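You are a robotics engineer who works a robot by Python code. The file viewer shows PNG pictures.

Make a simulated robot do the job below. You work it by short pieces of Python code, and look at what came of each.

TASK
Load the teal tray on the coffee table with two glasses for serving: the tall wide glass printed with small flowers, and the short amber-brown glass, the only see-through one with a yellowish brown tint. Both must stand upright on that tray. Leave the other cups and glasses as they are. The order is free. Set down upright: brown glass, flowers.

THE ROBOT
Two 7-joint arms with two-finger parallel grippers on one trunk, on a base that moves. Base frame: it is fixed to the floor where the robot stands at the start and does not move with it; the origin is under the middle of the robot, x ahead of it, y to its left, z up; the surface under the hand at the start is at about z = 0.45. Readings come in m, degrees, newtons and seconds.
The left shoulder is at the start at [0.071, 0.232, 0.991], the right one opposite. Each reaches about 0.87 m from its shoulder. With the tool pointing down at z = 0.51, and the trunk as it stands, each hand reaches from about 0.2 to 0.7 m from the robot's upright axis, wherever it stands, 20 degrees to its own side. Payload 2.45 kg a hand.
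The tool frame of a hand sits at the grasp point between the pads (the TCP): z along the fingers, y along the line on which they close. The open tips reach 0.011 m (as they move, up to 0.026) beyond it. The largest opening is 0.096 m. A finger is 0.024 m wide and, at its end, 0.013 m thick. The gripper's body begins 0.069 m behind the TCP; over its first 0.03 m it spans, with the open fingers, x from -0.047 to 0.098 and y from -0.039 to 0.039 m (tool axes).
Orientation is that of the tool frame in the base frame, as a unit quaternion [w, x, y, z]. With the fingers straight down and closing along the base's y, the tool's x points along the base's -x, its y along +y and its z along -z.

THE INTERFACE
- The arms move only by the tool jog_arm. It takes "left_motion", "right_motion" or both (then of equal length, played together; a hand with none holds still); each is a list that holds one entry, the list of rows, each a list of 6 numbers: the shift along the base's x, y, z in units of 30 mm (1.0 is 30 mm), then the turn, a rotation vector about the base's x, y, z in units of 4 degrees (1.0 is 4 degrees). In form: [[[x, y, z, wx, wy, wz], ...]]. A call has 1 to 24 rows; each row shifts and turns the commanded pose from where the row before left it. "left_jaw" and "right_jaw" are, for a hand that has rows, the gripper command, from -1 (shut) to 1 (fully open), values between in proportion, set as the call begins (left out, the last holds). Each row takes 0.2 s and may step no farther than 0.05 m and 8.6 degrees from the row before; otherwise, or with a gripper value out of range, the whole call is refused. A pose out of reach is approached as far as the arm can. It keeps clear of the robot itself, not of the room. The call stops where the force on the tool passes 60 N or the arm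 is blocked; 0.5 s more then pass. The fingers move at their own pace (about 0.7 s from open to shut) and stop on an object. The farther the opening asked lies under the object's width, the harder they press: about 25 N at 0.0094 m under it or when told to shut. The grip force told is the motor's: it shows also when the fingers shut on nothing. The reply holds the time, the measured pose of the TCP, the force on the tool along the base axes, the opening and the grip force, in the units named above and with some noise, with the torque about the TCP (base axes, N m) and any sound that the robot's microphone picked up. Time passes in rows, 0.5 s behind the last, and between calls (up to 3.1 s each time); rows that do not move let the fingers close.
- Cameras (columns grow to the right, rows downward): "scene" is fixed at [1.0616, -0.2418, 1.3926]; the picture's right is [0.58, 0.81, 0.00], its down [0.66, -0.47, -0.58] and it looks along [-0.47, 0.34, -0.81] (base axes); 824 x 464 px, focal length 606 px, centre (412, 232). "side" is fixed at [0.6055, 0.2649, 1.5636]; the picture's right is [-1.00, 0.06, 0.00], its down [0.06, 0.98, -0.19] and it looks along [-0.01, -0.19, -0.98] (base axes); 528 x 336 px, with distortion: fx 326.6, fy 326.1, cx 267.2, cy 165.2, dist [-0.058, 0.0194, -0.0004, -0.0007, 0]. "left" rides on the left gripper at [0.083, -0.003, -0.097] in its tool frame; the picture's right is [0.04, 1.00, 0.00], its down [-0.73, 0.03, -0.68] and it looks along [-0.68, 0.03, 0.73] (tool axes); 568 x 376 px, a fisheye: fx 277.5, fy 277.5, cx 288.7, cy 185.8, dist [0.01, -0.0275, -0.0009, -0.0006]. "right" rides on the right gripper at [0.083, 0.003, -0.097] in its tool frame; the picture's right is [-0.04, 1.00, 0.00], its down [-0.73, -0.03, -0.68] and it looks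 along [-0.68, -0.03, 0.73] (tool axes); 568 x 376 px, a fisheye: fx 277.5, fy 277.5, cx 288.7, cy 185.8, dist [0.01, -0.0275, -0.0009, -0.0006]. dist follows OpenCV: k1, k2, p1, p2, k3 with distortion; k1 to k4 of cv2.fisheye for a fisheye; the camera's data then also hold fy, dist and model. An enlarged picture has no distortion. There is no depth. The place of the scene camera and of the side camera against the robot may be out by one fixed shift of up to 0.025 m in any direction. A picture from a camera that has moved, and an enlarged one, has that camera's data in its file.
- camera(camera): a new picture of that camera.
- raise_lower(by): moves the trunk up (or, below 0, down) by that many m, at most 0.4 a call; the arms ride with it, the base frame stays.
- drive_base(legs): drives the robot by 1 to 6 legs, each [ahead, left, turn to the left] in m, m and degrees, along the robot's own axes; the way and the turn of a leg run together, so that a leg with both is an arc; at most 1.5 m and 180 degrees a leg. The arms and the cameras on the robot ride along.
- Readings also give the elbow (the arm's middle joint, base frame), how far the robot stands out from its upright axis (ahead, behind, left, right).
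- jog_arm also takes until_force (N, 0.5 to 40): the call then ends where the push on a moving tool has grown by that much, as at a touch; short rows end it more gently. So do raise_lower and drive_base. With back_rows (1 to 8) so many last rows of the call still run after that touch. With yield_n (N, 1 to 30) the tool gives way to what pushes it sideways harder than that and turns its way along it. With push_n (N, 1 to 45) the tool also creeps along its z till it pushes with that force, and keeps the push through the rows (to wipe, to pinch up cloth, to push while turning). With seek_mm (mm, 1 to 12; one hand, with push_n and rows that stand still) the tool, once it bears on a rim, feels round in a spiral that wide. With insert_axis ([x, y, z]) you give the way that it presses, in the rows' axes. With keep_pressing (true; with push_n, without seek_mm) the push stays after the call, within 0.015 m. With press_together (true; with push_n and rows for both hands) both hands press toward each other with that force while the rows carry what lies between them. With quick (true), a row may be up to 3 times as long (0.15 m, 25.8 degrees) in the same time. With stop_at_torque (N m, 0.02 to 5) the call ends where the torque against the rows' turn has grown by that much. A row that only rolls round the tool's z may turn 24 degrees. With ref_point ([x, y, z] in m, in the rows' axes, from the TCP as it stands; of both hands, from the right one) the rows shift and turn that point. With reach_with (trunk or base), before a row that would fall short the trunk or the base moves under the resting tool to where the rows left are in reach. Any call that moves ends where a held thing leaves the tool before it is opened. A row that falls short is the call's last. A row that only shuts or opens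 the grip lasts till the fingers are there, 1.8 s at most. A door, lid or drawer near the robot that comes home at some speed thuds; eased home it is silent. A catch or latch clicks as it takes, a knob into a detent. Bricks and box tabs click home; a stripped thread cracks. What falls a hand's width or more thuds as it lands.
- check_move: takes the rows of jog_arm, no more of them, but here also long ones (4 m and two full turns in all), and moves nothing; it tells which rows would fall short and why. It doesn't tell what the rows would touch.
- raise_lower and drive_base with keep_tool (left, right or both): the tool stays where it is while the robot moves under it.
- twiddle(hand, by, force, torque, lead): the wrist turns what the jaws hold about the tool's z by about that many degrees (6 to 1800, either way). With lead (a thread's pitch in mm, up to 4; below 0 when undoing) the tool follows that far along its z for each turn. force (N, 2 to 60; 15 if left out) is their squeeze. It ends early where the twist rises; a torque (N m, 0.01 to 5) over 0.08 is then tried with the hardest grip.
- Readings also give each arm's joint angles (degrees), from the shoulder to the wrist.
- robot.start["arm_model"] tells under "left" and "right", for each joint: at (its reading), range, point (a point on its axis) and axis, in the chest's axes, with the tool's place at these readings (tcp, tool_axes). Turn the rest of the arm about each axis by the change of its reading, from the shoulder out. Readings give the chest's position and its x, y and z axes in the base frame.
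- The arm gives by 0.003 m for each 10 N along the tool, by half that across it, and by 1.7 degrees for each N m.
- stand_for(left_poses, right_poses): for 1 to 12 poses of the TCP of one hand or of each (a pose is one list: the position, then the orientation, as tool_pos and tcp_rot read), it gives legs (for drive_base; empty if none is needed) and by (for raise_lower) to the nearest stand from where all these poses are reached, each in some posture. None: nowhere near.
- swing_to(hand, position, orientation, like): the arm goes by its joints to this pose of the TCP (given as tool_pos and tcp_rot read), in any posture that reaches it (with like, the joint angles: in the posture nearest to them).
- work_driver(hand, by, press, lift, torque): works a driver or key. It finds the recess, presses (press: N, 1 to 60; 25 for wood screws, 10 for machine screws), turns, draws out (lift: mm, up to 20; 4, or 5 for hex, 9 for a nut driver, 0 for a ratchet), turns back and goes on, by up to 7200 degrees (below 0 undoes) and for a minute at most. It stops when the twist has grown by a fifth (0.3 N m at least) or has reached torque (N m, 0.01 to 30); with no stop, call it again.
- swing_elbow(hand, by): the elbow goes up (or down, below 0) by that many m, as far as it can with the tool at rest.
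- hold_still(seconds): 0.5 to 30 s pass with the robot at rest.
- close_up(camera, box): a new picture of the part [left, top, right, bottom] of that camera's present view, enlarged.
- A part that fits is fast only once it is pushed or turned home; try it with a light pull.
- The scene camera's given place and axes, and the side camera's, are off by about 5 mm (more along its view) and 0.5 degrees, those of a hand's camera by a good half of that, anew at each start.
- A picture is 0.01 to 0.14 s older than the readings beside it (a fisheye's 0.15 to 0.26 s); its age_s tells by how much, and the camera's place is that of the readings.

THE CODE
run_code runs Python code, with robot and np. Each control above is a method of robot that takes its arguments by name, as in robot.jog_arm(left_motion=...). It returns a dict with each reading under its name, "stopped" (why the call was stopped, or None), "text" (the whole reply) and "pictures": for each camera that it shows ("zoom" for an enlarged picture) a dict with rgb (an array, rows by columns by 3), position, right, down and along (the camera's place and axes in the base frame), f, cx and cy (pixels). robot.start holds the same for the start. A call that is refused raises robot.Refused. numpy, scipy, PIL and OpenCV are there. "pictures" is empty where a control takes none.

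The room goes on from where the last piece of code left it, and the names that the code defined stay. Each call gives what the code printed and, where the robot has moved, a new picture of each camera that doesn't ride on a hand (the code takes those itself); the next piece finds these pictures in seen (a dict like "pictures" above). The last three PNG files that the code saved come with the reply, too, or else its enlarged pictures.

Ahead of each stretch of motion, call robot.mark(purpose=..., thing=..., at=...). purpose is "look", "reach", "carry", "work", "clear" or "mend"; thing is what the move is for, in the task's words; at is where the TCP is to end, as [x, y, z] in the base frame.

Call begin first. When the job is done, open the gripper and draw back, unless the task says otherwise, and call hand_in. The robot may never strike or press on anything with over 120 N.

Request:
begin()

```text
The code runs in /workdir/runs/start0.
t: 0.0
left_tool_pos: [0.4204, 0.167, 0.7631]
left_tcp_rot: [-0.001, 0.0, 1.0, 0.0]
left_wrist_force: [-0.9, 0.1, -0.6]
left_moment: [0.0, 0.0, 0.01]
left_finger_gap: 0.0958
left_gripper_force: 0.1
left_joint angles: [68.4, 40.4, -51.8, 126.7, 74.6, -115.3, 73.7]
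left_elbow: [0.3077, 0.4381, 0.842]
right_tool_pos: [0.3995, -0.2117, 0.7815]
right_tcp_rot: [0.0, 0.0, 1.0, 0.0]
right_wrist_force: [-1.3, -0.4, -0.3]
right_moment: [-0.01, -0.01, 0.0]
right_finger_gap: 0.096
right_gripper_force: 0.1
right_joint angles: [66.8, 48.8, -46.5, 132.1, 80.0, -115.3, 71.7]
right_elbow: [0.2767, -0.4743, 0.86]
trunk travel left (down, up): [-0.163, 0.404]
robot x, y, heading: [0.0013, -0.0008, -0.2]
stands out: [0.467, 0.275, 0.515, 0.554]
chest position: [0.0555, -0.0011, 0.9946]
chest axes: [[0.9681, 0.0001, -0.2506], [0.0, 1.0, 0.0003], [0.2506, -0.0003, 0.9681]]
at 0 s; pictures: scene, side
```

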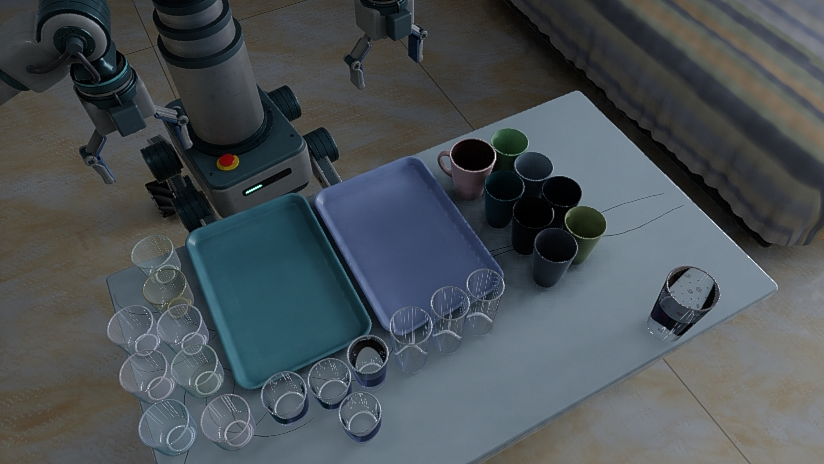

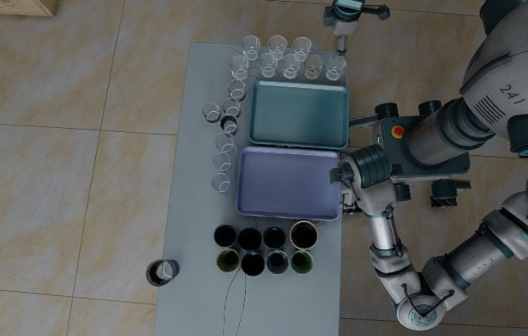

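```python
from PIL import Image
def show(r,name,key=None):
    p=r['pictures']
    k=key or list(p.keys())[0]
    Image.fromarray(p[k]['rgb']).save(name)
    return p[k]
print(robot.start.keys())
for k,v in robot.start['pictures'].items():
    print(k,{a:b for a,b in v.items() if a!='rgb'})
z1=show(robot.close_up(camera='scene',box=[90,220,270,360]),'a.png')
z2=show(robot.close_up(camera='scene',box=[620,245,750,355]),'b.png')
z3=show(robot.close_up(camera='side',box=[220,20,360,110]),'c.png')
for z in (z1,z2,z3): print(z['rgb'].shape,{a:b for a,b in z.items() if a!='rgb'})
print(robot.start['arm_model'])
```

```text
dict_keys(['stopped', 'text', 't', 'left_tool_pos', 'left_tcp_rot', 'left_wrist_force', 'left_moment', 'left_finger_gap', 'left_gripper_force', 'left_joint angles', 'left_elbow', 'right_tool_pos', 'right_tcp_rot', 'right_wrist_force', 'right_moment', 'right_finger_gap', 'right_gripper_force', 'right_joint angles', 'right_elbow', 'trunk travel left (down, up)', 'robot x, y, heading', 'stands out', 'chest position', 'chest axes', 'pictures', 'arm_model'])
scene {'position': array([ 1.0616, -0.2418,  1.3926]), 'right': array([0.5835, 0.8121, 0.    ]), 'down': array([ 0.6589, -0.4734, -0.5847]), 'along': array([-0.4748,  0.3411, -0.8113]), 'f': 606.3, 'cx': 412.0, 'cy': 232.0, 'age_s': 0.097}
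right {'position': array([ 0.3163, -0.2067,  0.8789]), 'right': array([ 4.020e-02,  9.992e-01, -5.000e-04]), 'down': array([ 0.7347, -0.0293,  0.6779]), 'along': array([ 0.6773, -0.0276, -0.7352]), 'f': 277.5, 'cx': 288.7, 'cy': 185.8, 'fy': 277.5, 'dist': array([ 0.01  , -0.0275, -0.0009, -0.0006]), 'model': 'fisheye', 'age_s': 0.183}
left {'position': array([0.3371, 0.1644, 0.8601]), 'right': array([-4.020e-02,  9.992e-01, -1.000e-04]), 'down': array([0.7354, 0.0297, 0.677 ]), 'along': array([ 0.6764,  0.0271, -0.7361]), 'f': 277.5, 'cx': 288.7, 'cy': 185.8, 'fy': 277.5, 'dist': array([ 0.01  , -0.0275, -0.0009, -0.0006]), 'model': 'fisheye', 'age_s': 0.222}
side {'position': array([0.6055, 0.2649, 1.5636]), 'right': array([-0.9984,  0.0564,  0.    ]), 'down': array([ 0.0554,  0.9796, -0.1932]), 'along': array([-0.0109, -0.1929, -0.9811]), 'f': 326.6, 'cx': 267.2, 'cy': 165.2, 'fy': 326.1, 'dist': array([-0.058 ,  0.0194, -0.0004, -0.0007,  0.    ]), 'model': 'radial', 'age_s': 0.101}
(464, 824, 3) {'position': array([ 1.0616, -0.2418,  1.3926]), 'right': array([0.5835, 0.8121, 0.    ]), 'down': array([ 0.6589, -0.4734, -0.5847]), 'along': array([-0.4748,  0.3411, -0.8113]), 'f': 2009.6, 'cx': 1180.9, 'cy': 39.8, 'age_s': 0.097}
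(464, 824, 3) {'position': array([ 1.0616, -0.2418,  1.3926]), 'right': array([0.5835, 0.8121, 0.    ]), 'down': array([ 0.6589, -0.4734, -0.5847]), 'along': array([-0.4748,  0.3411, -0.8113]), 'f': 2557.6, 'cx': -739.6, 'cy': -54.8, 'age_s': 0.097}
(335, 528, 3) {'position': array([0.6055, 0.2649, 1.5636]), 'right': array([-0.9984,  0.0564,  0.    ]), 'down': array([ 0.0554,  0.9796, -0.1932]), 'along': array([-0.0109, -0.1929, -0.9811]), 'f': 1185.9, 'cx': 179.3, 'cy': 535.9, 'age_s': 0.101}
{'left': {'at': [68.43, 40.41, -51.85, 126.67, 74.65, -115.35, 73.68], 'range': [[-66.0, 170.0], [-23.0, 147.0], [-147.0, 147.0], [2.0, 144.0], [-164.0, 164.0], [-115.0, 115.0], [-172.0, 172.0]], 'point': [[0.0149, 0.1617, 0.0003], [0.015, 0.2327, 0.0002], [0.088, 0.2994, -0.0283], [0.2797, 0.4369, -0.0828], [0.3236, 0.3539, -0.034], [0.3532, 0.1671, 0.0691], [0.3671, 0.1671, 0.0159]], 'axis': [[-0.0001, -1.0, 0.0003], [0.3631, 0.0002, 0.9318], [-0.7095, -0.6481, 0.2766], [0.0876, -0.4706, -0.878], [-0.1372, 0.8673, -0.4785], [-0.9283, -0.2811, -0.2434], [-0.2537, 0.0, 0.9673]], 'slides': [False, False, False, False, False, False, False], 'tcp': [0.4056, 0.1671, -0.1307], 'tool_axes': [[-0.9673, -0.0002, -0.2537], [-0.0002, 1.0, -0.0001], [0.2537, 0.0, -0.9673]]}, 'right': {'at': [66.79, 48.82, -46.53, 132.08, 79.97, -115.26, 71.69], 'range': [[-66.0, 170.0], [-23.0, 147.0], [-147.0, 147.0], [2.0, 144.0], [-164.0, 164.0], [-115.0, 115.0], [-172.0, 172.0]], 'point': [[0.0149, -0.1611, 0.0003], [0.0149, -0.2321, 0.0004], [0.0773, -0.3096, -0.026], [0.2465, -0.4759, -0.0748], [0.2927, -0.396, -0.023], [0.3285, -0.211, 0.0813], [0.3425, -0.211, 0.0281]], 'axis': [[-0.0001, -1.0, 0.0003], [-0.3897, -0.0002, -0.921], [0.6064, -0.7527, -0.2564], [-0.1941, -0.4528, 0.8702], [0.166, 0.8592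, 0.484], [0.9182, -0.3136, 0.2418], [0.2544, -0.001, -0.9671]], 'slides': [False, False, False, False, False, False, False], 'tcp': [0.381, -0.2112, -0.1185], 'tool_axes': [[-0.9671, -0.0005, -0.2544], [-0.0003, 1.0, -0.0011], [0.2544, -0.001, -0.9671]]}}
at 0 s; pictures: a.png, b.png, c.png
```

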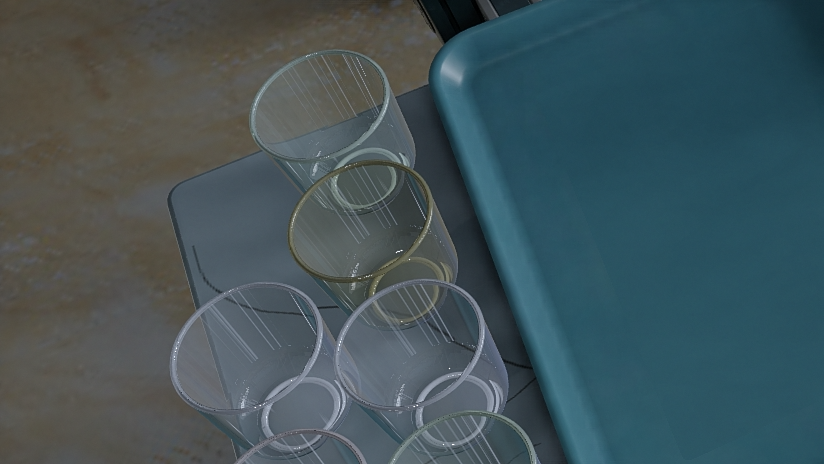

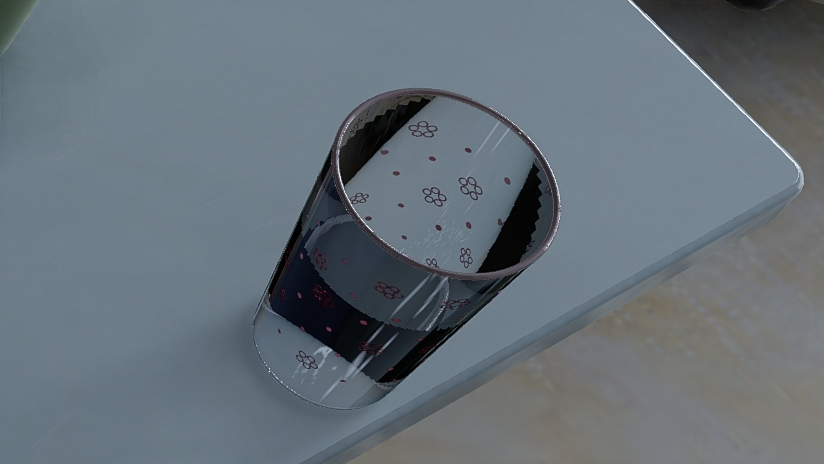

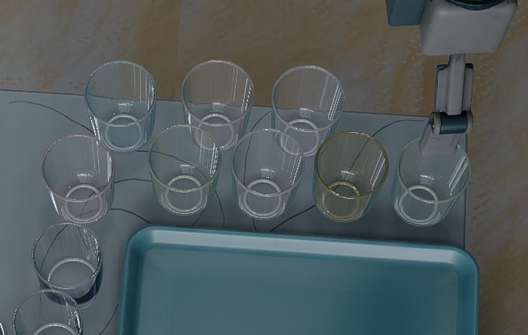

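```python
z4=show(robot.close_up(camera='scene',box=[245,255,520,455]),'a.png')
R0=show(robot.camera(camera='right'),'b.png')
L0=show(robot.camera(camera='left'),'c.png')
```

```text
at 0 s; pictures: a.png, b.png, c.png
```

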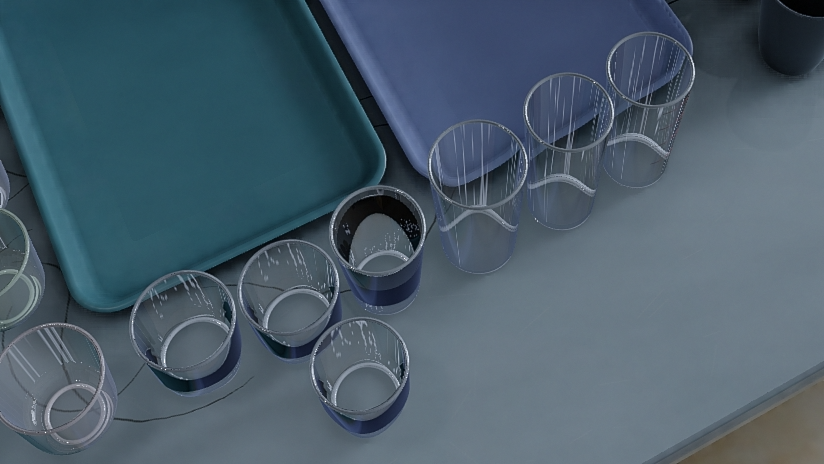

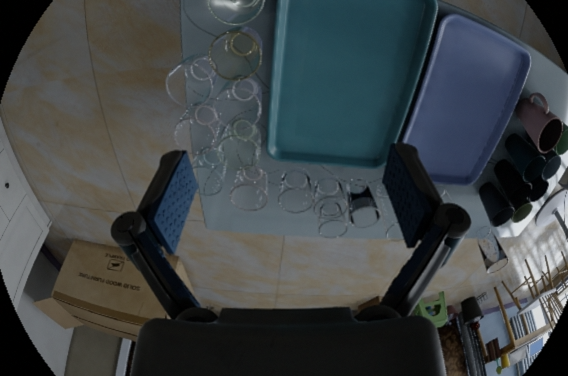

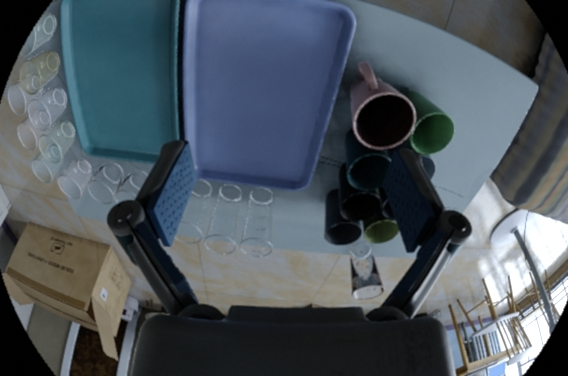

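```python
import cv2
def ray(c,u,v):
    fx=c['f'];fy=c.get('fy',fx)
    K=np.array([[fx,0,c['cx']],[0,fy,c['cy']],[0,0,1.]])
    p=np.array([[[u,v]]],float)
    m=c.get('model')
    if m=='fisheye': x,y=cv2.fisheye.undistortPoints(p,K,np.array(c['dist'],float))[0,0]
    elif m: x,y=cv2.undistortPoints(p,K,np.array(c['dist'],float))[0,0]
    else: x,y=(u-c['cx'])/fx,(v-c['cy'])/fy
    d=x*np.array(c['right'])+y*np.array(c['down'])+np.array(c['along'])
    return d/np.linalg.norm(d)
def onz(c,u,v,z):
    d=ray(c,u,v);p=np.array(c['position']);return p+d*(z-p[2])/d[2]
def proj(c,P):
    P=np.atleast_2d(P)-np.array(c['position'])
    Q=np.stack([P@np.array(c['right']),P@np.array(c['down']),P@np.array(c['along'])],1)
    fx=c['f'];fy=c.get('fy',fx)
    K=np.array([[fx,0,c['cx']],[0,fy,c['cy']],[0,0,1.]])
    m=c.get('model')
    if m=='fisheye': return cv2.fisheye.projectPoints(Q[None],np.zeros(3),np.zeros(3),K,np.array(c['dist'],float))[0][0]
    if m: return cv2.projectPoints(Q,np.zeros(3),np.zeros(3),K,np.array(c['dist'],float))[0][:,0]
    return np.stack([fx*Q[:,0]/Q[:,2]+c['cx'],fy*Q[:,1]/Q[:,2]+c['cy']],1)
def tri(obs):
    A=np.zeros((3,3));b=np.zeros(3)
    for c,u,v in obs:
        d=ray(c,u,v);M=np.eye(3)-np.outer(d,d);A+=M;b+=M@np.array(c['position'])
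    P=np.linalg.solve(A,b)
    return P,[round(float(np.linalg.norm(np.cross(P-np.array(c['position']),ray(c,u,v)))),4) for c,u,v in obs]
zr=show(robot.close_up(camera='right',box=[170,0,300,110]),'a.png')
zl=show(robot.close_up(camera='left',box=[325,245,410,305]),'b.png')
zs=show(robot.close_up(camera='side',box=[125,248,205,298]),'c.png')
for z in (zr,zl,zs): print(z['rgb'].shape,{a:b for a,b in z.items() if a!='rgb'})
```

```text
(568, 568, 3) {'position': array([ 0.3163, -0.2067,  0.8789]), 'right': array([ 4.020e-02,  9.992e-01, -5.000e-04]), 'down': array([ 0.7347, -0.0293,  0.6779]), 'along': array([ 0.6773, -0.0276, -0.7352]), 'f': 944.7, 'cx': 522.1, 'cy': 824.9, 'age_s': 0.183}
(568, 568, 3) {'position': array([0.3371, 0.1644, 0.8601]), 'right': array([-4.020e-02,  9.992e-01, -1.000e-04]), 'down': array([0.7354, 0.0297, 0.677 ]), 'along': array([ 0.6764,  0.0271, -0.7361]), 'f': 1543.0, 'cx': -206.3, 'cy': -264.6, 'age_s': 0.222}
(335, 528, 3) {'position': array([0.6055, 0.2649, 1.5636]), 'right': array([-0.9984,  0.0564,  0.    ]), 'down': array([ 0.0554,  0.9796, -0.1932]), 'along': array([-0.0109, -0.1929, -0.9811]), 'f': 2098.2, 'cx': 929.9, 'cy': -535.8, 'age_s': 0.101}
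at 0 s; pictures: a.png, b.png, c.png
```

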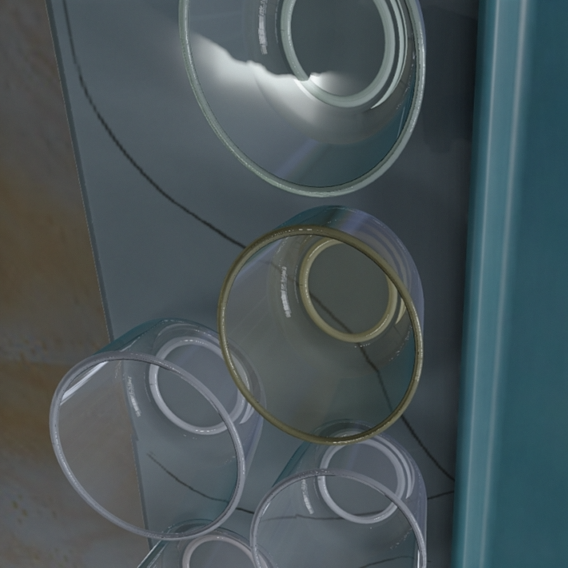

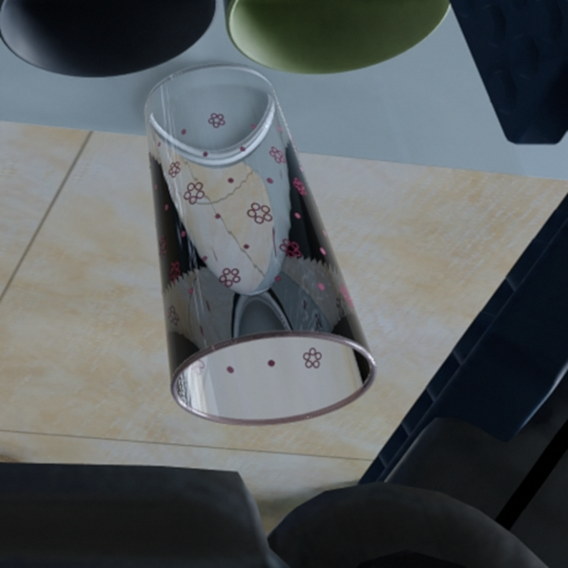

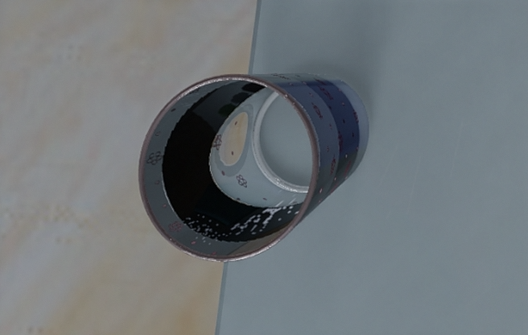

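```python
from scipy.optimize import least_squares
from scipy.spatial.transform import Rotation as Rot
S0=robot.start['pictures']['scene'];D0=robot.start['pictures']['side']
rims={
'amber':[('scene',z1,[(288,238),(370,160),(433,208),(343,282)]),('side',z3,[(314,163),(389,163),(351,131),(351,195)]),('right',zr,[(218,315),(303,226),(423,350),(335,445)])],
'flower':[('scene',z2,[(332,158),(412,88),(561,205),(478,280)]),('left',zl,[(171,388),(376,368),(290,332),(255,425)]),('side',zs,[(139,172),(232,74),(320,165),(222,262)])],
'g1':[('scene',z1,[(250,122),(333,50),(390,95),(305,161)]),('right',zr,[(179,20),(426,55),(325,197)])],
'g3':[('scene',z1,[(334,360),(420,279),(485,335),(397,411)]),('right',zr,[(249,540),(328,468),(427,565)]),('side',z3,[(232,160),(305,160),(268,128),(268,193)])],
'g4':[('scene',z1,[(170,362),(258,282),(324,332),(235,414)]),('right',zr,[(50,422),(122,351),(246,470),(170,541)]),('side',z3,[(272,97),(344,97),(308,65),(308,129)])],
}
cams=['scene','side','left','right']
def adj(c,name,x):
    i=cams.index(name);t=x[3+6*i:6+6*i].copy();w=x[6+6*i:9+6*i]
    if i<2:t=t+x[:3]
    R=Rot.from_rotvec(w).as_matrix()
    d=dict(c);d['position']=np.array(c['position'])+t
    for k in('right','down','along'):d[k]=R@np.array(c[k])
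    return d
def fit(rims,pts={}):
    names=list(rims);pn=list(pts)
    x0=[0]*27
    for n in names:
        _,c,ps=rims[n][0];P=np.mean([onz(c,*p,0.55) for p in ps],0);x0+=[P[0],P[1],0.55,0.04]
    for n in pn: x0+=list(tri([(c,*p) for _,c,p in pts[n]])[0])
    def res(x):
        r=list(x[:3]/0.015)
        for i in range(4):
            s=1 if i<2 else .6
            r+=list(x[3+6*i:6+6*i]/(0.004*s))+list(x[6+6*i:9+6*i]/(0.006*s))
        for j,n in enumerate(names):
            cx,cy,cz,rad=x[27+4*j:31+4*j]
            for cn,c,ps in rims[n]:
                c2=adj(c,cn,x)
                for p in ps:
                    P=onz(c2,*p,cz);r.append((np.hypot(P[0]-cx,P[1]-cy)-rad)/0.0008)
        o=27+4*len(names)
        for j,n in enumerate(pn):
            P=x[o+3*j:o+3*j+3]
            for cn,c,p in pts[n]:
                c2=adj(c,cn,x);r+=list(np.cross(P-c2['position'],ray(c2,*p))/0.0012)
        return np.array(r)
    s=least_squares(res,np.array(x0,float),x_scale=0.01)
    cov=np.linalg.inv(s.jac.T@s.jac);sd=np.sqrt(np.diag(cov))
    print('cost',s.cost,'shift',s.x[:3].round(4))
    print(s.x[3:27].reshape(4,6).round(4))
    for j,n in enumerate(names):print(n,s.x[27+4*j:31+4*j].round(4),sd[27+4*j:31+4*j].round(4))
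    o=27+4*len(names)
    for j,n in enumerate(pn):print(n,s.x[o+3*j:o+3*j+3].round(4),sd[o+3*j:o+3*j+3].round(4))
    return s.x
X=fit(rims)
za=show(robot.close_up(camera='scene',box=[150,180,400,400]),'a.png')
zb=show(robot.close_up(camera='side',box=[225,65,375,160]),'b.png')
zc=show(robot.close_up(camera='right',box=[255,0,445,190]),'c.png')
```

```text
cost 14.44444703655851 shift [-0.0065  0.0015 -0.01  ]
[[-0.0023 -0.0024 -0.0003 -0.0012  0.0003  0.0039]
 [ 0.0018  0.0026 -0.0004 -0.0019 -0.0027 -0.0019]
 [-0.0006 -0.0001 -0.0001  0.      0.0012  0.0002]
 [ 0.0008  0.      0.0004 -0.0003 -0.0008  0.0003]]
amber [ 0.4109 -0.2783  0.5351  0.0341] [0.0027 0.0028 0.0048 0.0004]
flower [0.9186 0.3741 0.5877 0.0396] [0.0064 0.0042 0.0043 0.0004]
g1 [ 0.3354 -0.269   0.5363  0.0342] [0.0027 0.0028 0.0052 0.0005]
g3 [ 0.4878 -0.2857  0.5343  0.0342] [0.003  0.0028 0.0047 0.0004]
g4 [ 0.4455 -0.3481  0.5348  0.0342] [0.0029 0.0032 0.0048 0.0004]
at 0 s; pictures: a.png, b.png, c.png
```

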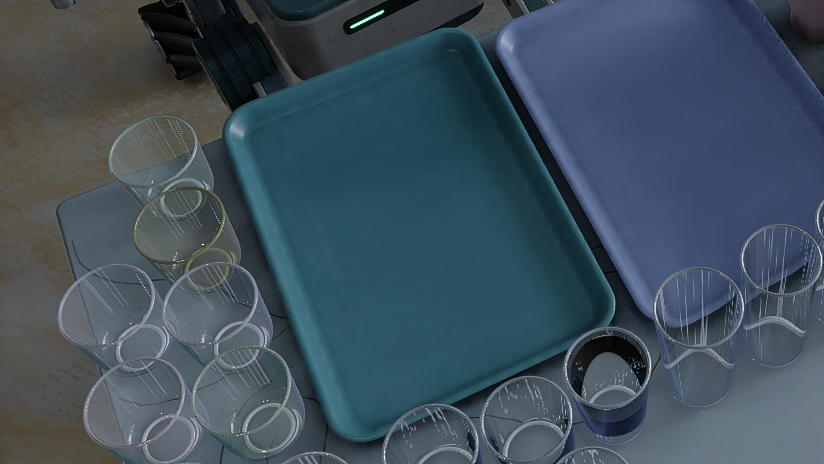

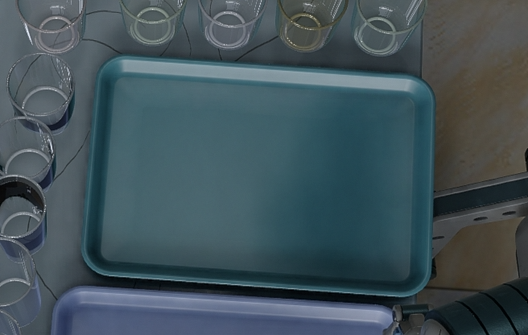

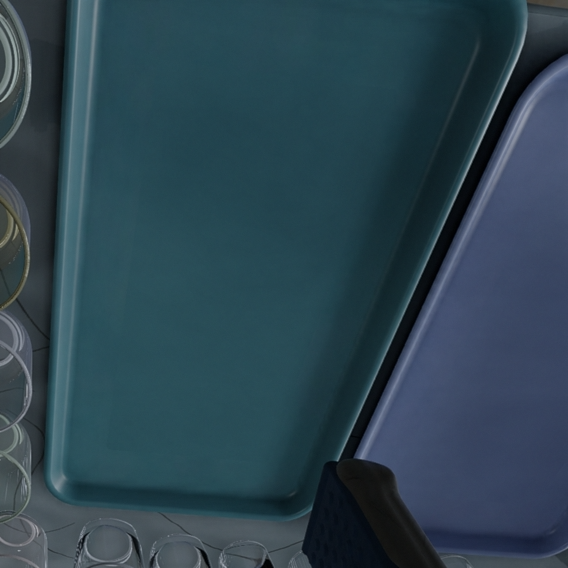

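```python
zb2=adj(zb,'side',X);za2=adj(za,'scene',X)
for p in [(98,54),(436,73),(430,299),(80,275)]: print('tray rim',onz(zb2,*p,0.47).round(3))
for p in [(118,80),(412,97),(405,277),(103,258)]: print('tray floor',onz(zb2,*p,0.455).round(3))
S=adj(S0,'scene',X);D=adj(D0,'side',X)
for p in [(106,277),(579,90),(779,288)]: print('table',onz(S,*p,0.45).round(3))
for p in [(190,43),(341,335),(156,335)]: print('table',onz(D,*p,0.45).round(3))
def Rtool(yaw,tilt,roll=0):
    R0=Rot.from_quat([0,1,0,0])
    return Rot.from_euler('z',yaw,degrees=True)*Rot.from_euler('y',-tilt,degrees=True)*R0*Rot.from_euler('z',roll,degrees=True)
def q(R):
    a=R.as_quat();return [float(a[3]),float(a[0]),float(a[1]),float(a[2])]
def fromq(a): return Rot.from_quat([a[1],a[2],a[3],a[0]])
for tilt in (0,20,30,45,60,75,90):
  for roll in (0,180):
    r=robot.stand_for(left_poses=[[0.9186,0.374,0.555]+q(Rtool(10,tilt,roll))])
    print(tilt,roll,r['text'].replace('\n',' | '))
show(robot.close_up(camera='scene',box=[110,50,380,260]),'a.png');show(robot.close_up(camera='side',box=[320,80,500,230]),'b.png');
```

```text
tray rim [ 0.624 -0.261  0.47 ]
tray rim [ 0.281 -0.22   0.47 ]
tray rim [0.312 0.016 0.47 ]
tray rim [ 0.654 -0.028  0.47 ]
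tray floor [ 0.605 -0.238  0.455]
tray floor [ 0.304 -0.202  0.455]
tray floor [ 0.331 -0.011  0.455]
tray floor [ 0.631 -0.048  0.455]
table [ 0.267 -0.36   0.45 ]
table [0.402 0.687 0.45 ]
table [0.984 0.605 0.45 ]
table [ 0.854 -0.436  0.45 ]
table [0.389 0.613 0.45 ]
table [0.976 0.58  0.45 ]
0 0 legs: [[0.225, 0.075, 0.0], [0.0, 0.0, -60.0]] | by: -0.1
0 180 legs: [[0.225, 0.075, 0.0], [0.0, 0.0, -60.0]] | by: -0.1
20 0 legs: [[0.225, 0.075, 0.0], [0.0, 0.0, -60.0]] | by: 0.0
20 180 legs: [[0.225, 0.075, 0.0], [0.0, 0.0, -60.0]] | by: 0.0
30 0 legs: [[0.225, 0.075, 0.0], [0.0, 0.0, -60.0]] | by: 0.0
30 180 legs: [[0.225, 0.075, 0.0], [0.0, 0.0, -60.0]] | by: 0.0
45 0 legs: [[0.15, -0.075, 0.0], [0.0, 0.0, -30.0]] | by: -0.1
45 180 legs: [[0.15, -0.075, 0.0], [0.0, 0.0, -30.0]] | by: -0.1
60 0 legs: [[0.15, -0.075, 0.0], [0.0, 0.0, -30.0]] | by: -0.1
60 180 legs: [[0.15, -0.075, 0.0], [0.0, 0.0, -30.0]] | by: -0.1
75 0 legs: [[0.15, -0.075, 0.0], [0.0, 0.0, -30.0]] | by: -0.1
75 180 legs: [[0.15, -0.075, 0.0], [0.0, 0.0, -30.0]] | by: -0.1
90 0 legs: [[0.075, 0.225, 0.0], [0.0, 0.0, -30.0]] | by: -0.1
90 180 legs: [[0.075, 0.225, 0.0], [0.0, 0.0, -30.0]] | by: -0.1
at 0 s; pictures: scene, side, a.png, b.png
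```

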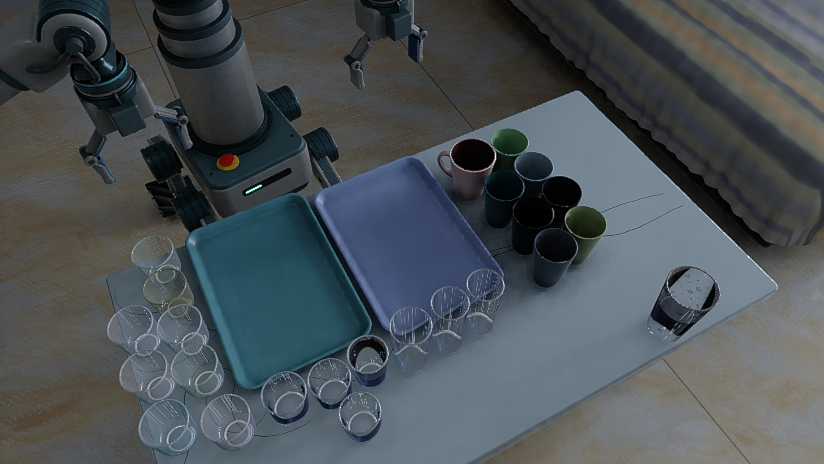

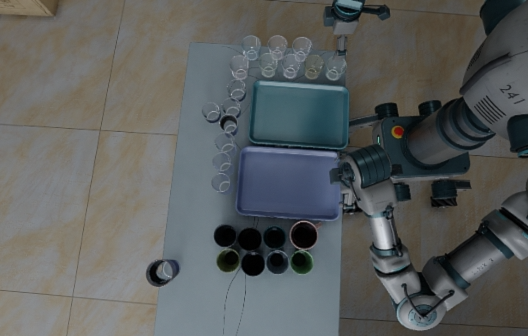

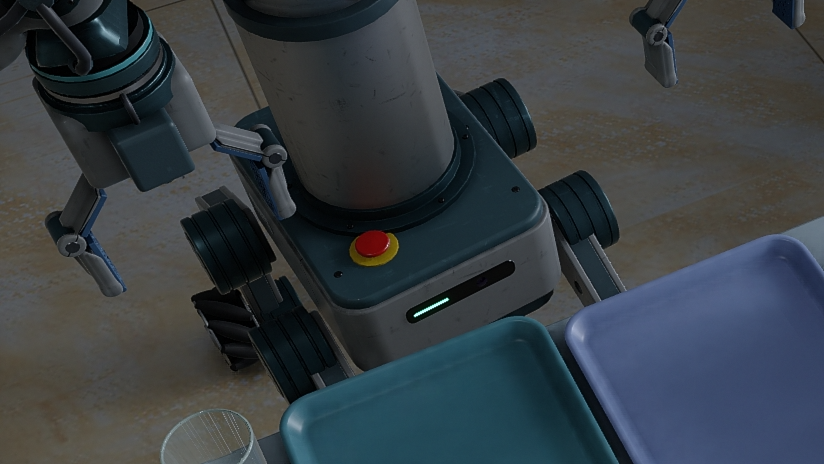

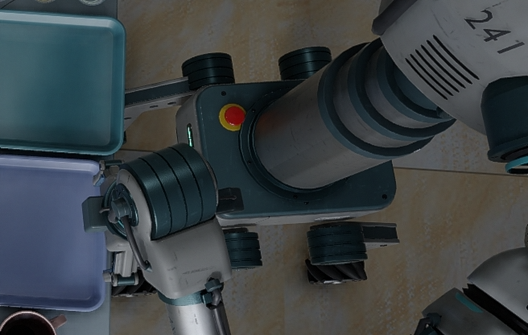

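```python
def bright(c,name,g=0.6):
    a=(255*(c['rgb']/255.)**g).astype(np.uint8);Image.fromarray(a).save(name)
def cu(cam,box): return robot.close_up(camera=cam,box=box)['pictures']['zoom']
b1=cu('scene',[110,50,380,260]);b2=cu('side',[320,80,500,230])
B1=adj(b1,'scene',X);B2=adj(b2,'side',X)
print('button',tri([(B1,372,243),(B2,233,116)]))
print('hip FR',tri([(B1,292,352),(B2,207,70)]))
print('hip RR',tri([(B1,228,245),(B2,304,64)]))
print('hip RL',tri([(B1,500,118),(B2,336,242)]))
print('hip FL',tri([(B1,580,210),(B2,236,248)]))
print('led',tri([(B1,431,309),(B2,190,134)]))
for p in [(505,0),(620,130),(700,200),(770,245),(822,235)]: print('bed',onz(S,*p,0).round(3))
bright(cu('side',[325,85,415,145]),'a.png');bright(cu('side',[325,170,415,230]),'b.png');bright(cu('side',[410,160,500,220]),'c.png')
```

```text
button (array([ 0.10780721, -0.05359515,  0.42315365]), [0.0014, 0.0014])
hip FR (array([ 0.10687029, -0.16559896,  0.33607377]), [0.001, 0.001])
hip RR (array([-0.06755028, -0.16403996,  0.3373109 ]), [0.0035, 0.0035])
hip RL (array([-0.07051605,  0.16120488,  0.33959017]), [0.0034, 0.0034])
hip FL (array([0.10258782, 0.16219368, 0.33698709]), [0.0049, 0.0049])
led (array([ 0.16754634, -0.03695519,  0.37284671]), [0.0026, 0.0026])
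bed [-0.452  1.27   0.   ]
bed [0.301 1.107 0.   ]
bed [0.636 1.084 0.   ]
bed [0.852 1.113 0.   ]
bed [0.916 1.261 0.   ]
at 0 s; pictures: a.png, b.png, c.png
```

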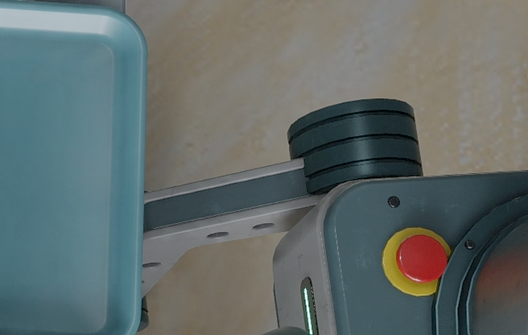

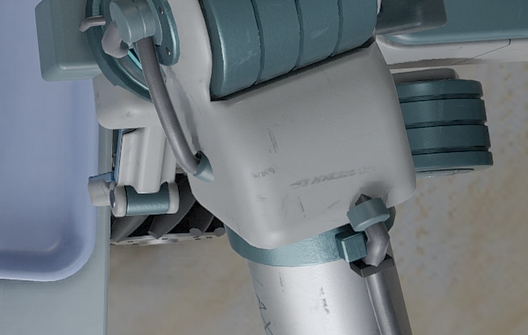

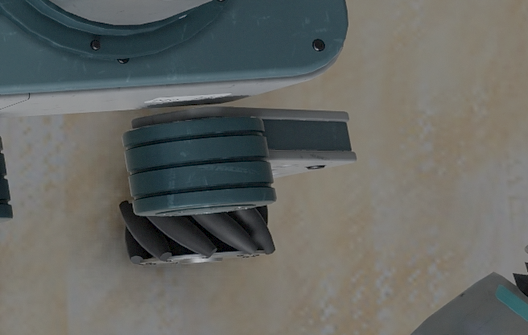

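```python
from scipy.interpolate import CubicSpline, PchipInterpolator
state=dict(robot.start)
def upd(r):
    global state
    state={**state,**r};return r
def pose(h): return np.array(state[h+'_tool_pos']),fromq(state[h+'_tcp_rot'])
def rows_for(p0,R0,way,R1,n,rs=(0,1),ease=True):
    P=np.array([p0]+list(way),float)
    d=np.r_[0,np.cumsum(np.linalg.norm(np.diff(P,axis=0),axis=1))];d/=d[-1]
    f=PchipInterpolator(d,P)
    t=np.linspace(0,1,n+1);s=0.65*(0.5-0.5*np.cos(np.pi*t))+0.35*t if ease else t
    pts=f(s);w=np.zeros(3) if R1 is None else (R1*R0.inv()).as_rotvec(degrees=True)
    a=np.clip((s-rs[0])/(rs[1]-rs[0]),0,1)
    return [[float(v) for v in np.r_[(pts[i+1]-pts[i])/0.03,w*(a[i+1]-a[i])/4]] for i in range(n)]
def brief(r,h):
    print('stopped',r['stopped'],'| t',r['t'])
    for k in ('tool_pos','tcp_rot','wrist_force','moment','finger_gap','gripper_force','joint angles','elbow'):print(' ',k,r[h+'_'+k])
def go(h,way,R1,n,jaw=None,rs=(0,1),ease=True,**kw):
    p0,R0=pose(h);a={h+'_motion':[rows_for(p0,R0,way,R1,n,rs,ease)]}
    if jaw is not None:a[h+'_jaw']=jaw
    r=upd(robot.jog_arm(**a,**kw));brief(r,h);return r
RA=Rtool(-35,0)
p0,Rr=pose('right')
rw=rows_for(p0,Rr,[[0.411,-0.278,0.595]],RA,8)+rows_for([0.411,-0.278,0.595],RA,[[0.411,-0.278,0.51]],None,3)+rows_for([0.411,-0.278,0.51],RA,[[0.411,-0.278,0.57],[0.40,-0.125,0.57],[0.40,-0.125,0.51]],None,10)
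c=robot.check_move(right_motion=[rw]);print(c['text'])
```

```text
every row is in reach
at 0 s; pictures: scene, side
```

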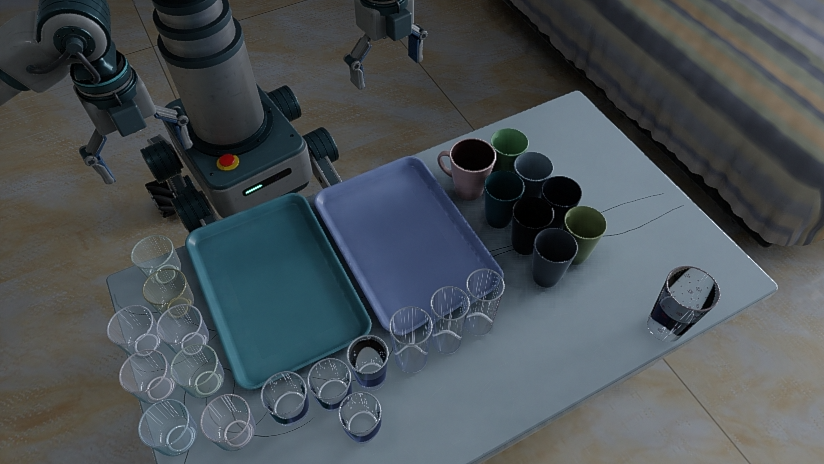

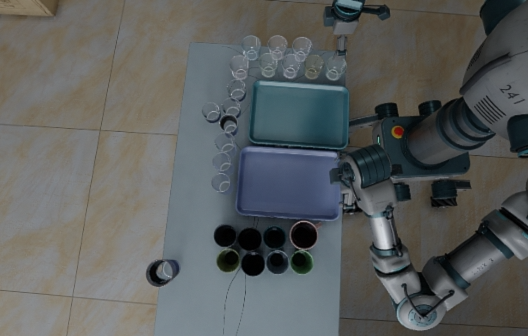

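```python
robot.mark(purpose='reach',thing='short amber-brown glass',at=[0.411,-0.278,0.51])
r=go('right',[[0.411,-0.278,0.59]],RA,8)
def circ(c,r,n=72):
    t=np.linspace(0,2*np.pi,n,endpoint=False);return np.stack([c[0]+r*np.cos(t),c[1]+r*np.sin(t),np.full(n,c[2])],1)
def overlay(c,circs,name,s=2,g=0.7):
    im=cv2.resize((255*(c['rgb']/255.)**g).astype(np.uint8),None,fx=s,fy=s,interpolation=cv2.INTER_CUBIC)
    for cc in circs:
        for u,v in proj(c,circ(cc[:3],cc[3],36)):cv2.circle(im,(int(round(u*s)),int(round(v*s))),1,(255,0,0),-1)
    Image.fromarray(im).save(name)
R1=robot.camera(camera='right')['pictures']['right']
overlay(R1,[X[27+4*j:31+4*j] for j in (0,2,3,4)],'a.png')
zr1=cu('right',[215,50,365,200]);bright(zr1,'b.png',0.7)
```

```text
stopped None | t 2.8
  tool_pos [0.4117, -0.2755, 0.5933]
  tcp_rot [-0.001, 0.298, 0.954, 0.001]
  wrist_force [0.3, -1.1, -0.5]
  moment [-0.03, 0.02, 0.01]
  finger_gap 0.096
  gripper_force 0.0
  joint angles [52.9, 60.1, -63.3, 119.0, 60.0, -84.4, 89.2]
  elbow [0.2048, -0.5155, 0.846]
at 3 s; pictures: scene, side, a.png, b.png
```

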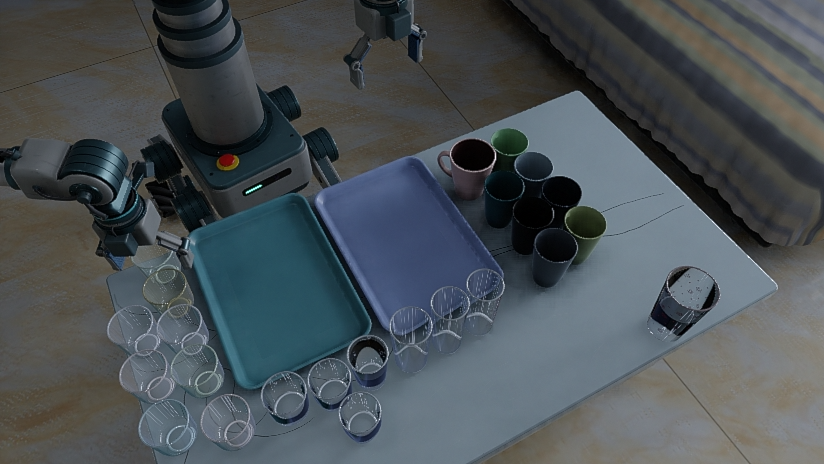

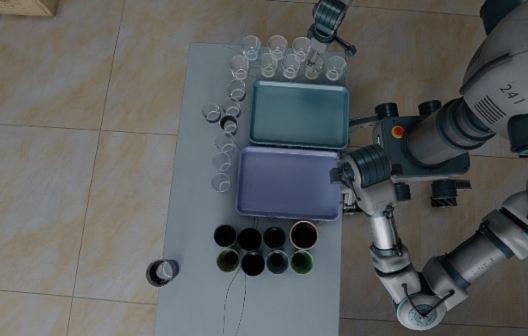

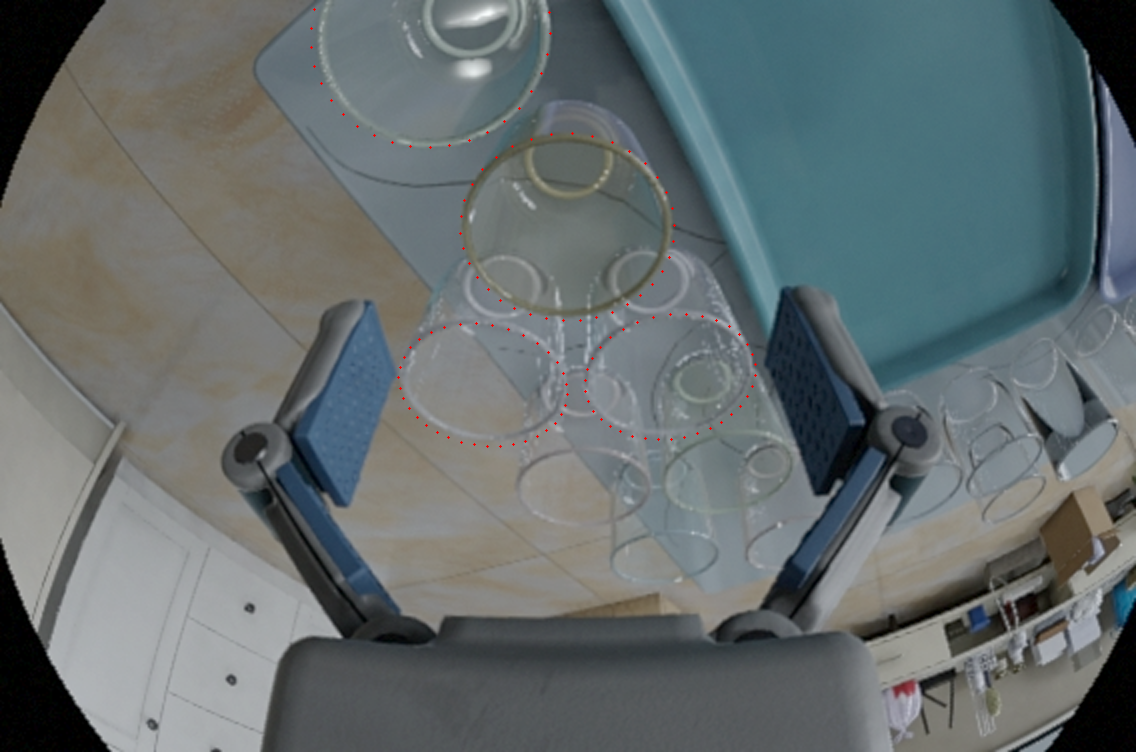

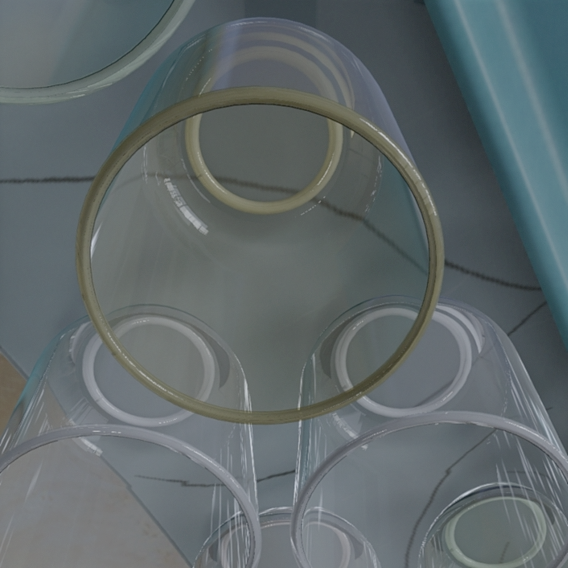

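```python
rims['amber'].append(('right',zr1,[(77,255),(255,86),(445,255),(265,424)]))
X=fit(rims)
c=robot.camera(camera='right');print(c['text']);print(c['pictures']['right']['position'],R1['position'])
p,R=pose('right');print(p+R.apply([0.083,0.003,-0.097]))
```

```text
cost 15.324385014270087 shift [-0.0043  0.002  -0.0094]
[[-0.002  -0.0027 -0.0003 -0.0016 -0.0001  0.004 ]
 [ 0.0017  0.0028 -0.0004 -0.0017 -0.0025 -0.0022]
 [-0.0005  0.     -0.0001  0.0001  0.0013  0.0003]
 [ 0.0006 -0.0001  0.0004  0.0004 -0.0029  0.0007]]
amber [ 0.4122 -0.2785  0.5335  0.0341] [0.0025 0.0025 0.0033 0.0003]
flower [0.921  0.3751 0.5865 0.0397] [0.0055 0.0038 0.004  0.0004]
g1 [ 0.3362 -0.2692  0.5342  0.0344] [0.0026 0.0026 0.0037 0.0004]
g3 [ 0.4892 -0.2859  0.5327  0.0343] [0.0027 0.0026 0.0034 0.0003]
g4 [ 0.4468 -0.3486  0.5331  0.0344] [0.0027 0.0028 0.0035 0.0003]
taken
[ 0.3449 -0.2246  0.6911] [ 0.3449 -0.2246  0.6911]
[ 0.34529254 -0.22603332  0.69051161]
at 3 s; pictures: none, as the robot has not moved
```

```python
r=go('right',[[0.4118,-0.2778,0.509]],RA,6)
R2=robot.camera(camera='right')['pictures']['right']
overlay(R2,[X[27+4*j:31+4*j] for j in (0,)],'a.png')
```

```text
stopped None | t 4.5
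  tool_pos [0.409, -0.2785, 0.508]
  tcp_rot [0.002, 0.302, 0.953, 0.0]
  wrist_force [-0.5, -0.2, -1.1]
  moment [-0.02, 0.02, 0.02]
  finger_gap 0.096
  gripper_force 0.1
  joint angles [46.5, 55.4, -66.3, 108.7, 52.1, -75.6, 86.6]
  elbow [0.1964, -0.4993, 0.8147]
at 4 s; pictures: scene, side, a.png
```

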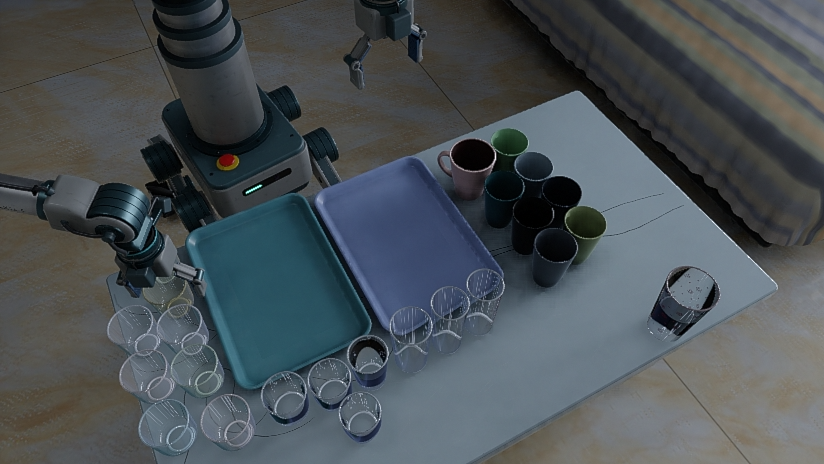

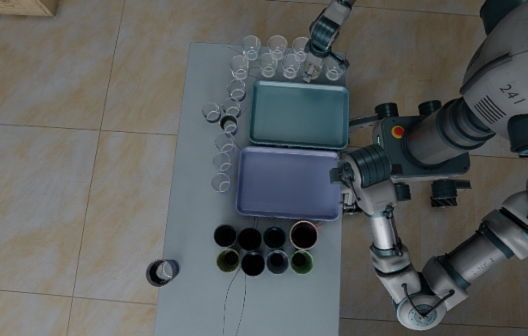

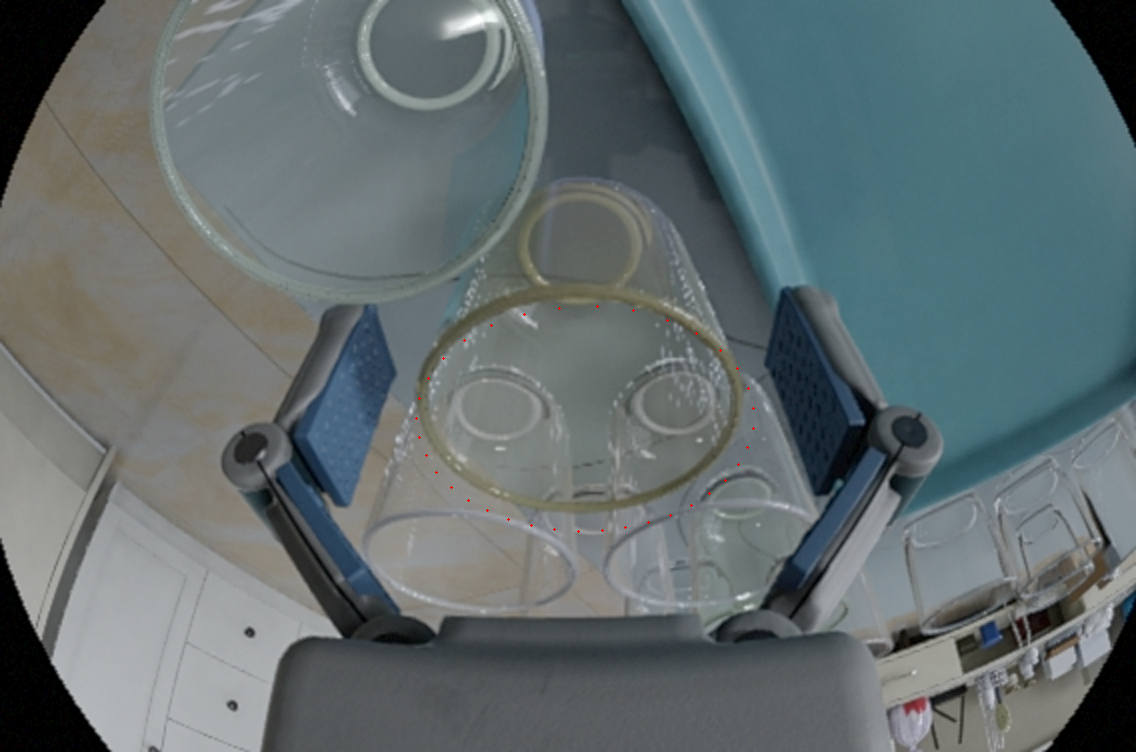

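```python
def fit1(c,ps,rad,x0):
    def f(x): return [np.hypot(*(onz(c,*p,x[2])[:2]-x[:2]))-rad for p in ps]
    s=least_squares(f,x0);return s.x,s.fun
cc,e=fit1(R2,[(209,197.5),(371.5,197.5),(290,141.5),(290,256.5)],0.0341,[0.41,-0.278,0.533])
p,R=pose('right');off=R.inv().apply(cc-p);print(cc,e,off)
if abs(off[0])<0.005 and abs(off[1])<0.004:
    r=upd(robot.jog_arm(right_motion=[[[0]*6]],right_jaw=2*0.054/0.096-1));brief(r,'right')
    R3=robot.camera(camera='right')['pictures']['right'];overlay(R3,[],'a.png')
```

```text
[ 0.411103   -0.27874664  0.52852691] [-0.00031789 -0.0003157   0.00038676  0.00023494] [-0.00193951  0.00103441 -0.02051842]
stopped None | t 5.2
  tool_pos [0.4086, -0.2782, 0.5081]
  tcp_rot [0.001, 0.302, 0.953, 0.0]
  wrist_force [0.1, -0.1, 1.7]
  moment [-0.02, -0.01, -0.01]
  finger_gap 0.0686
  gripper_force 25.0
  joint angles [46.5, 55.4, -66.3, 108.7, 52.2, -75.6, 86.6]
  elbow [0.1964, -0.4993, 0.8147]
at 5 s; pictures: scene, side, a.png
```

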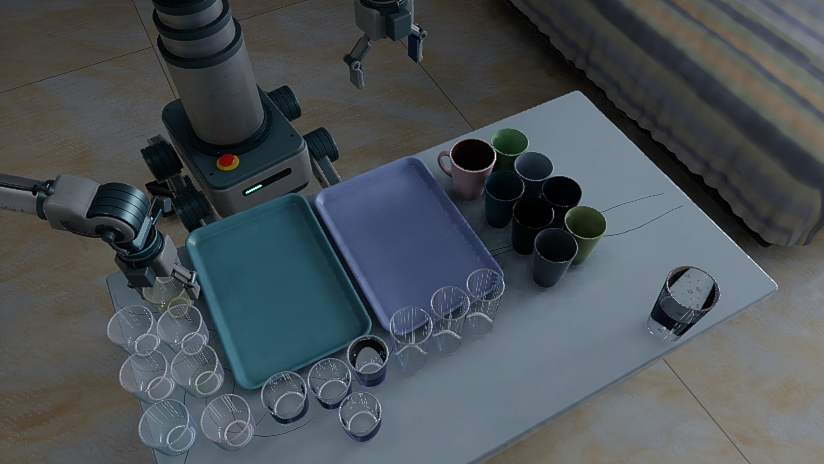

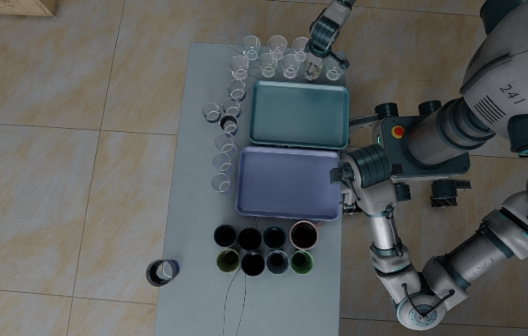

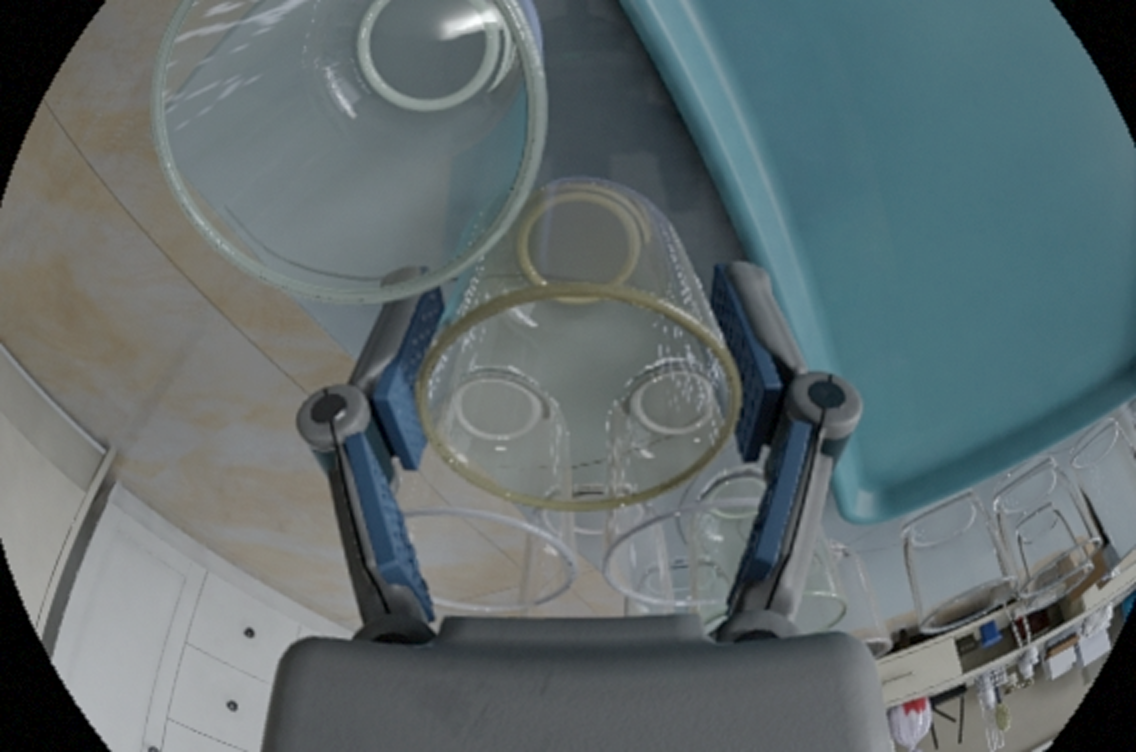

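```python
robot.mark(purpose='carry',thing='short amber-brown glass',at=[0.40,-0.128,0.512])
p,_=pose('right')
r=go('right',[[p[0],p[1],0.545],[p[0],p[1]+0.025,0.578],[0.402,-0.16,0.575],[0.40,-0.128,0.545],[0.40,-0.128,0.526]],None,14)
R4=robot.camera(camera='right')['pictures']['right'];overlay(R4,[],'a.png')
bright(cu('scene',[130,180,380,400]),'b.png',0.7)
```

```text
stopped None | t 8.4
  tool_pos [0.3996, -0.129, 0.5252]
  tcp_rot [0.0, 0.302, 0.953, 0.0]
  wrist_force [0.2, 0.6, -1.2]
  moment [0.05, 0.03, -0.01]
  finger_gap 0.0686
  gripper_force 24.7
  joint angles [50.0, 36.0, -70.3, 110.4, 45.0, -89.5, 102.0]
  elbow [0.2518, -0.4124, 0.758]
at 8 s; pictures: scene, side, a.png, b.png
```

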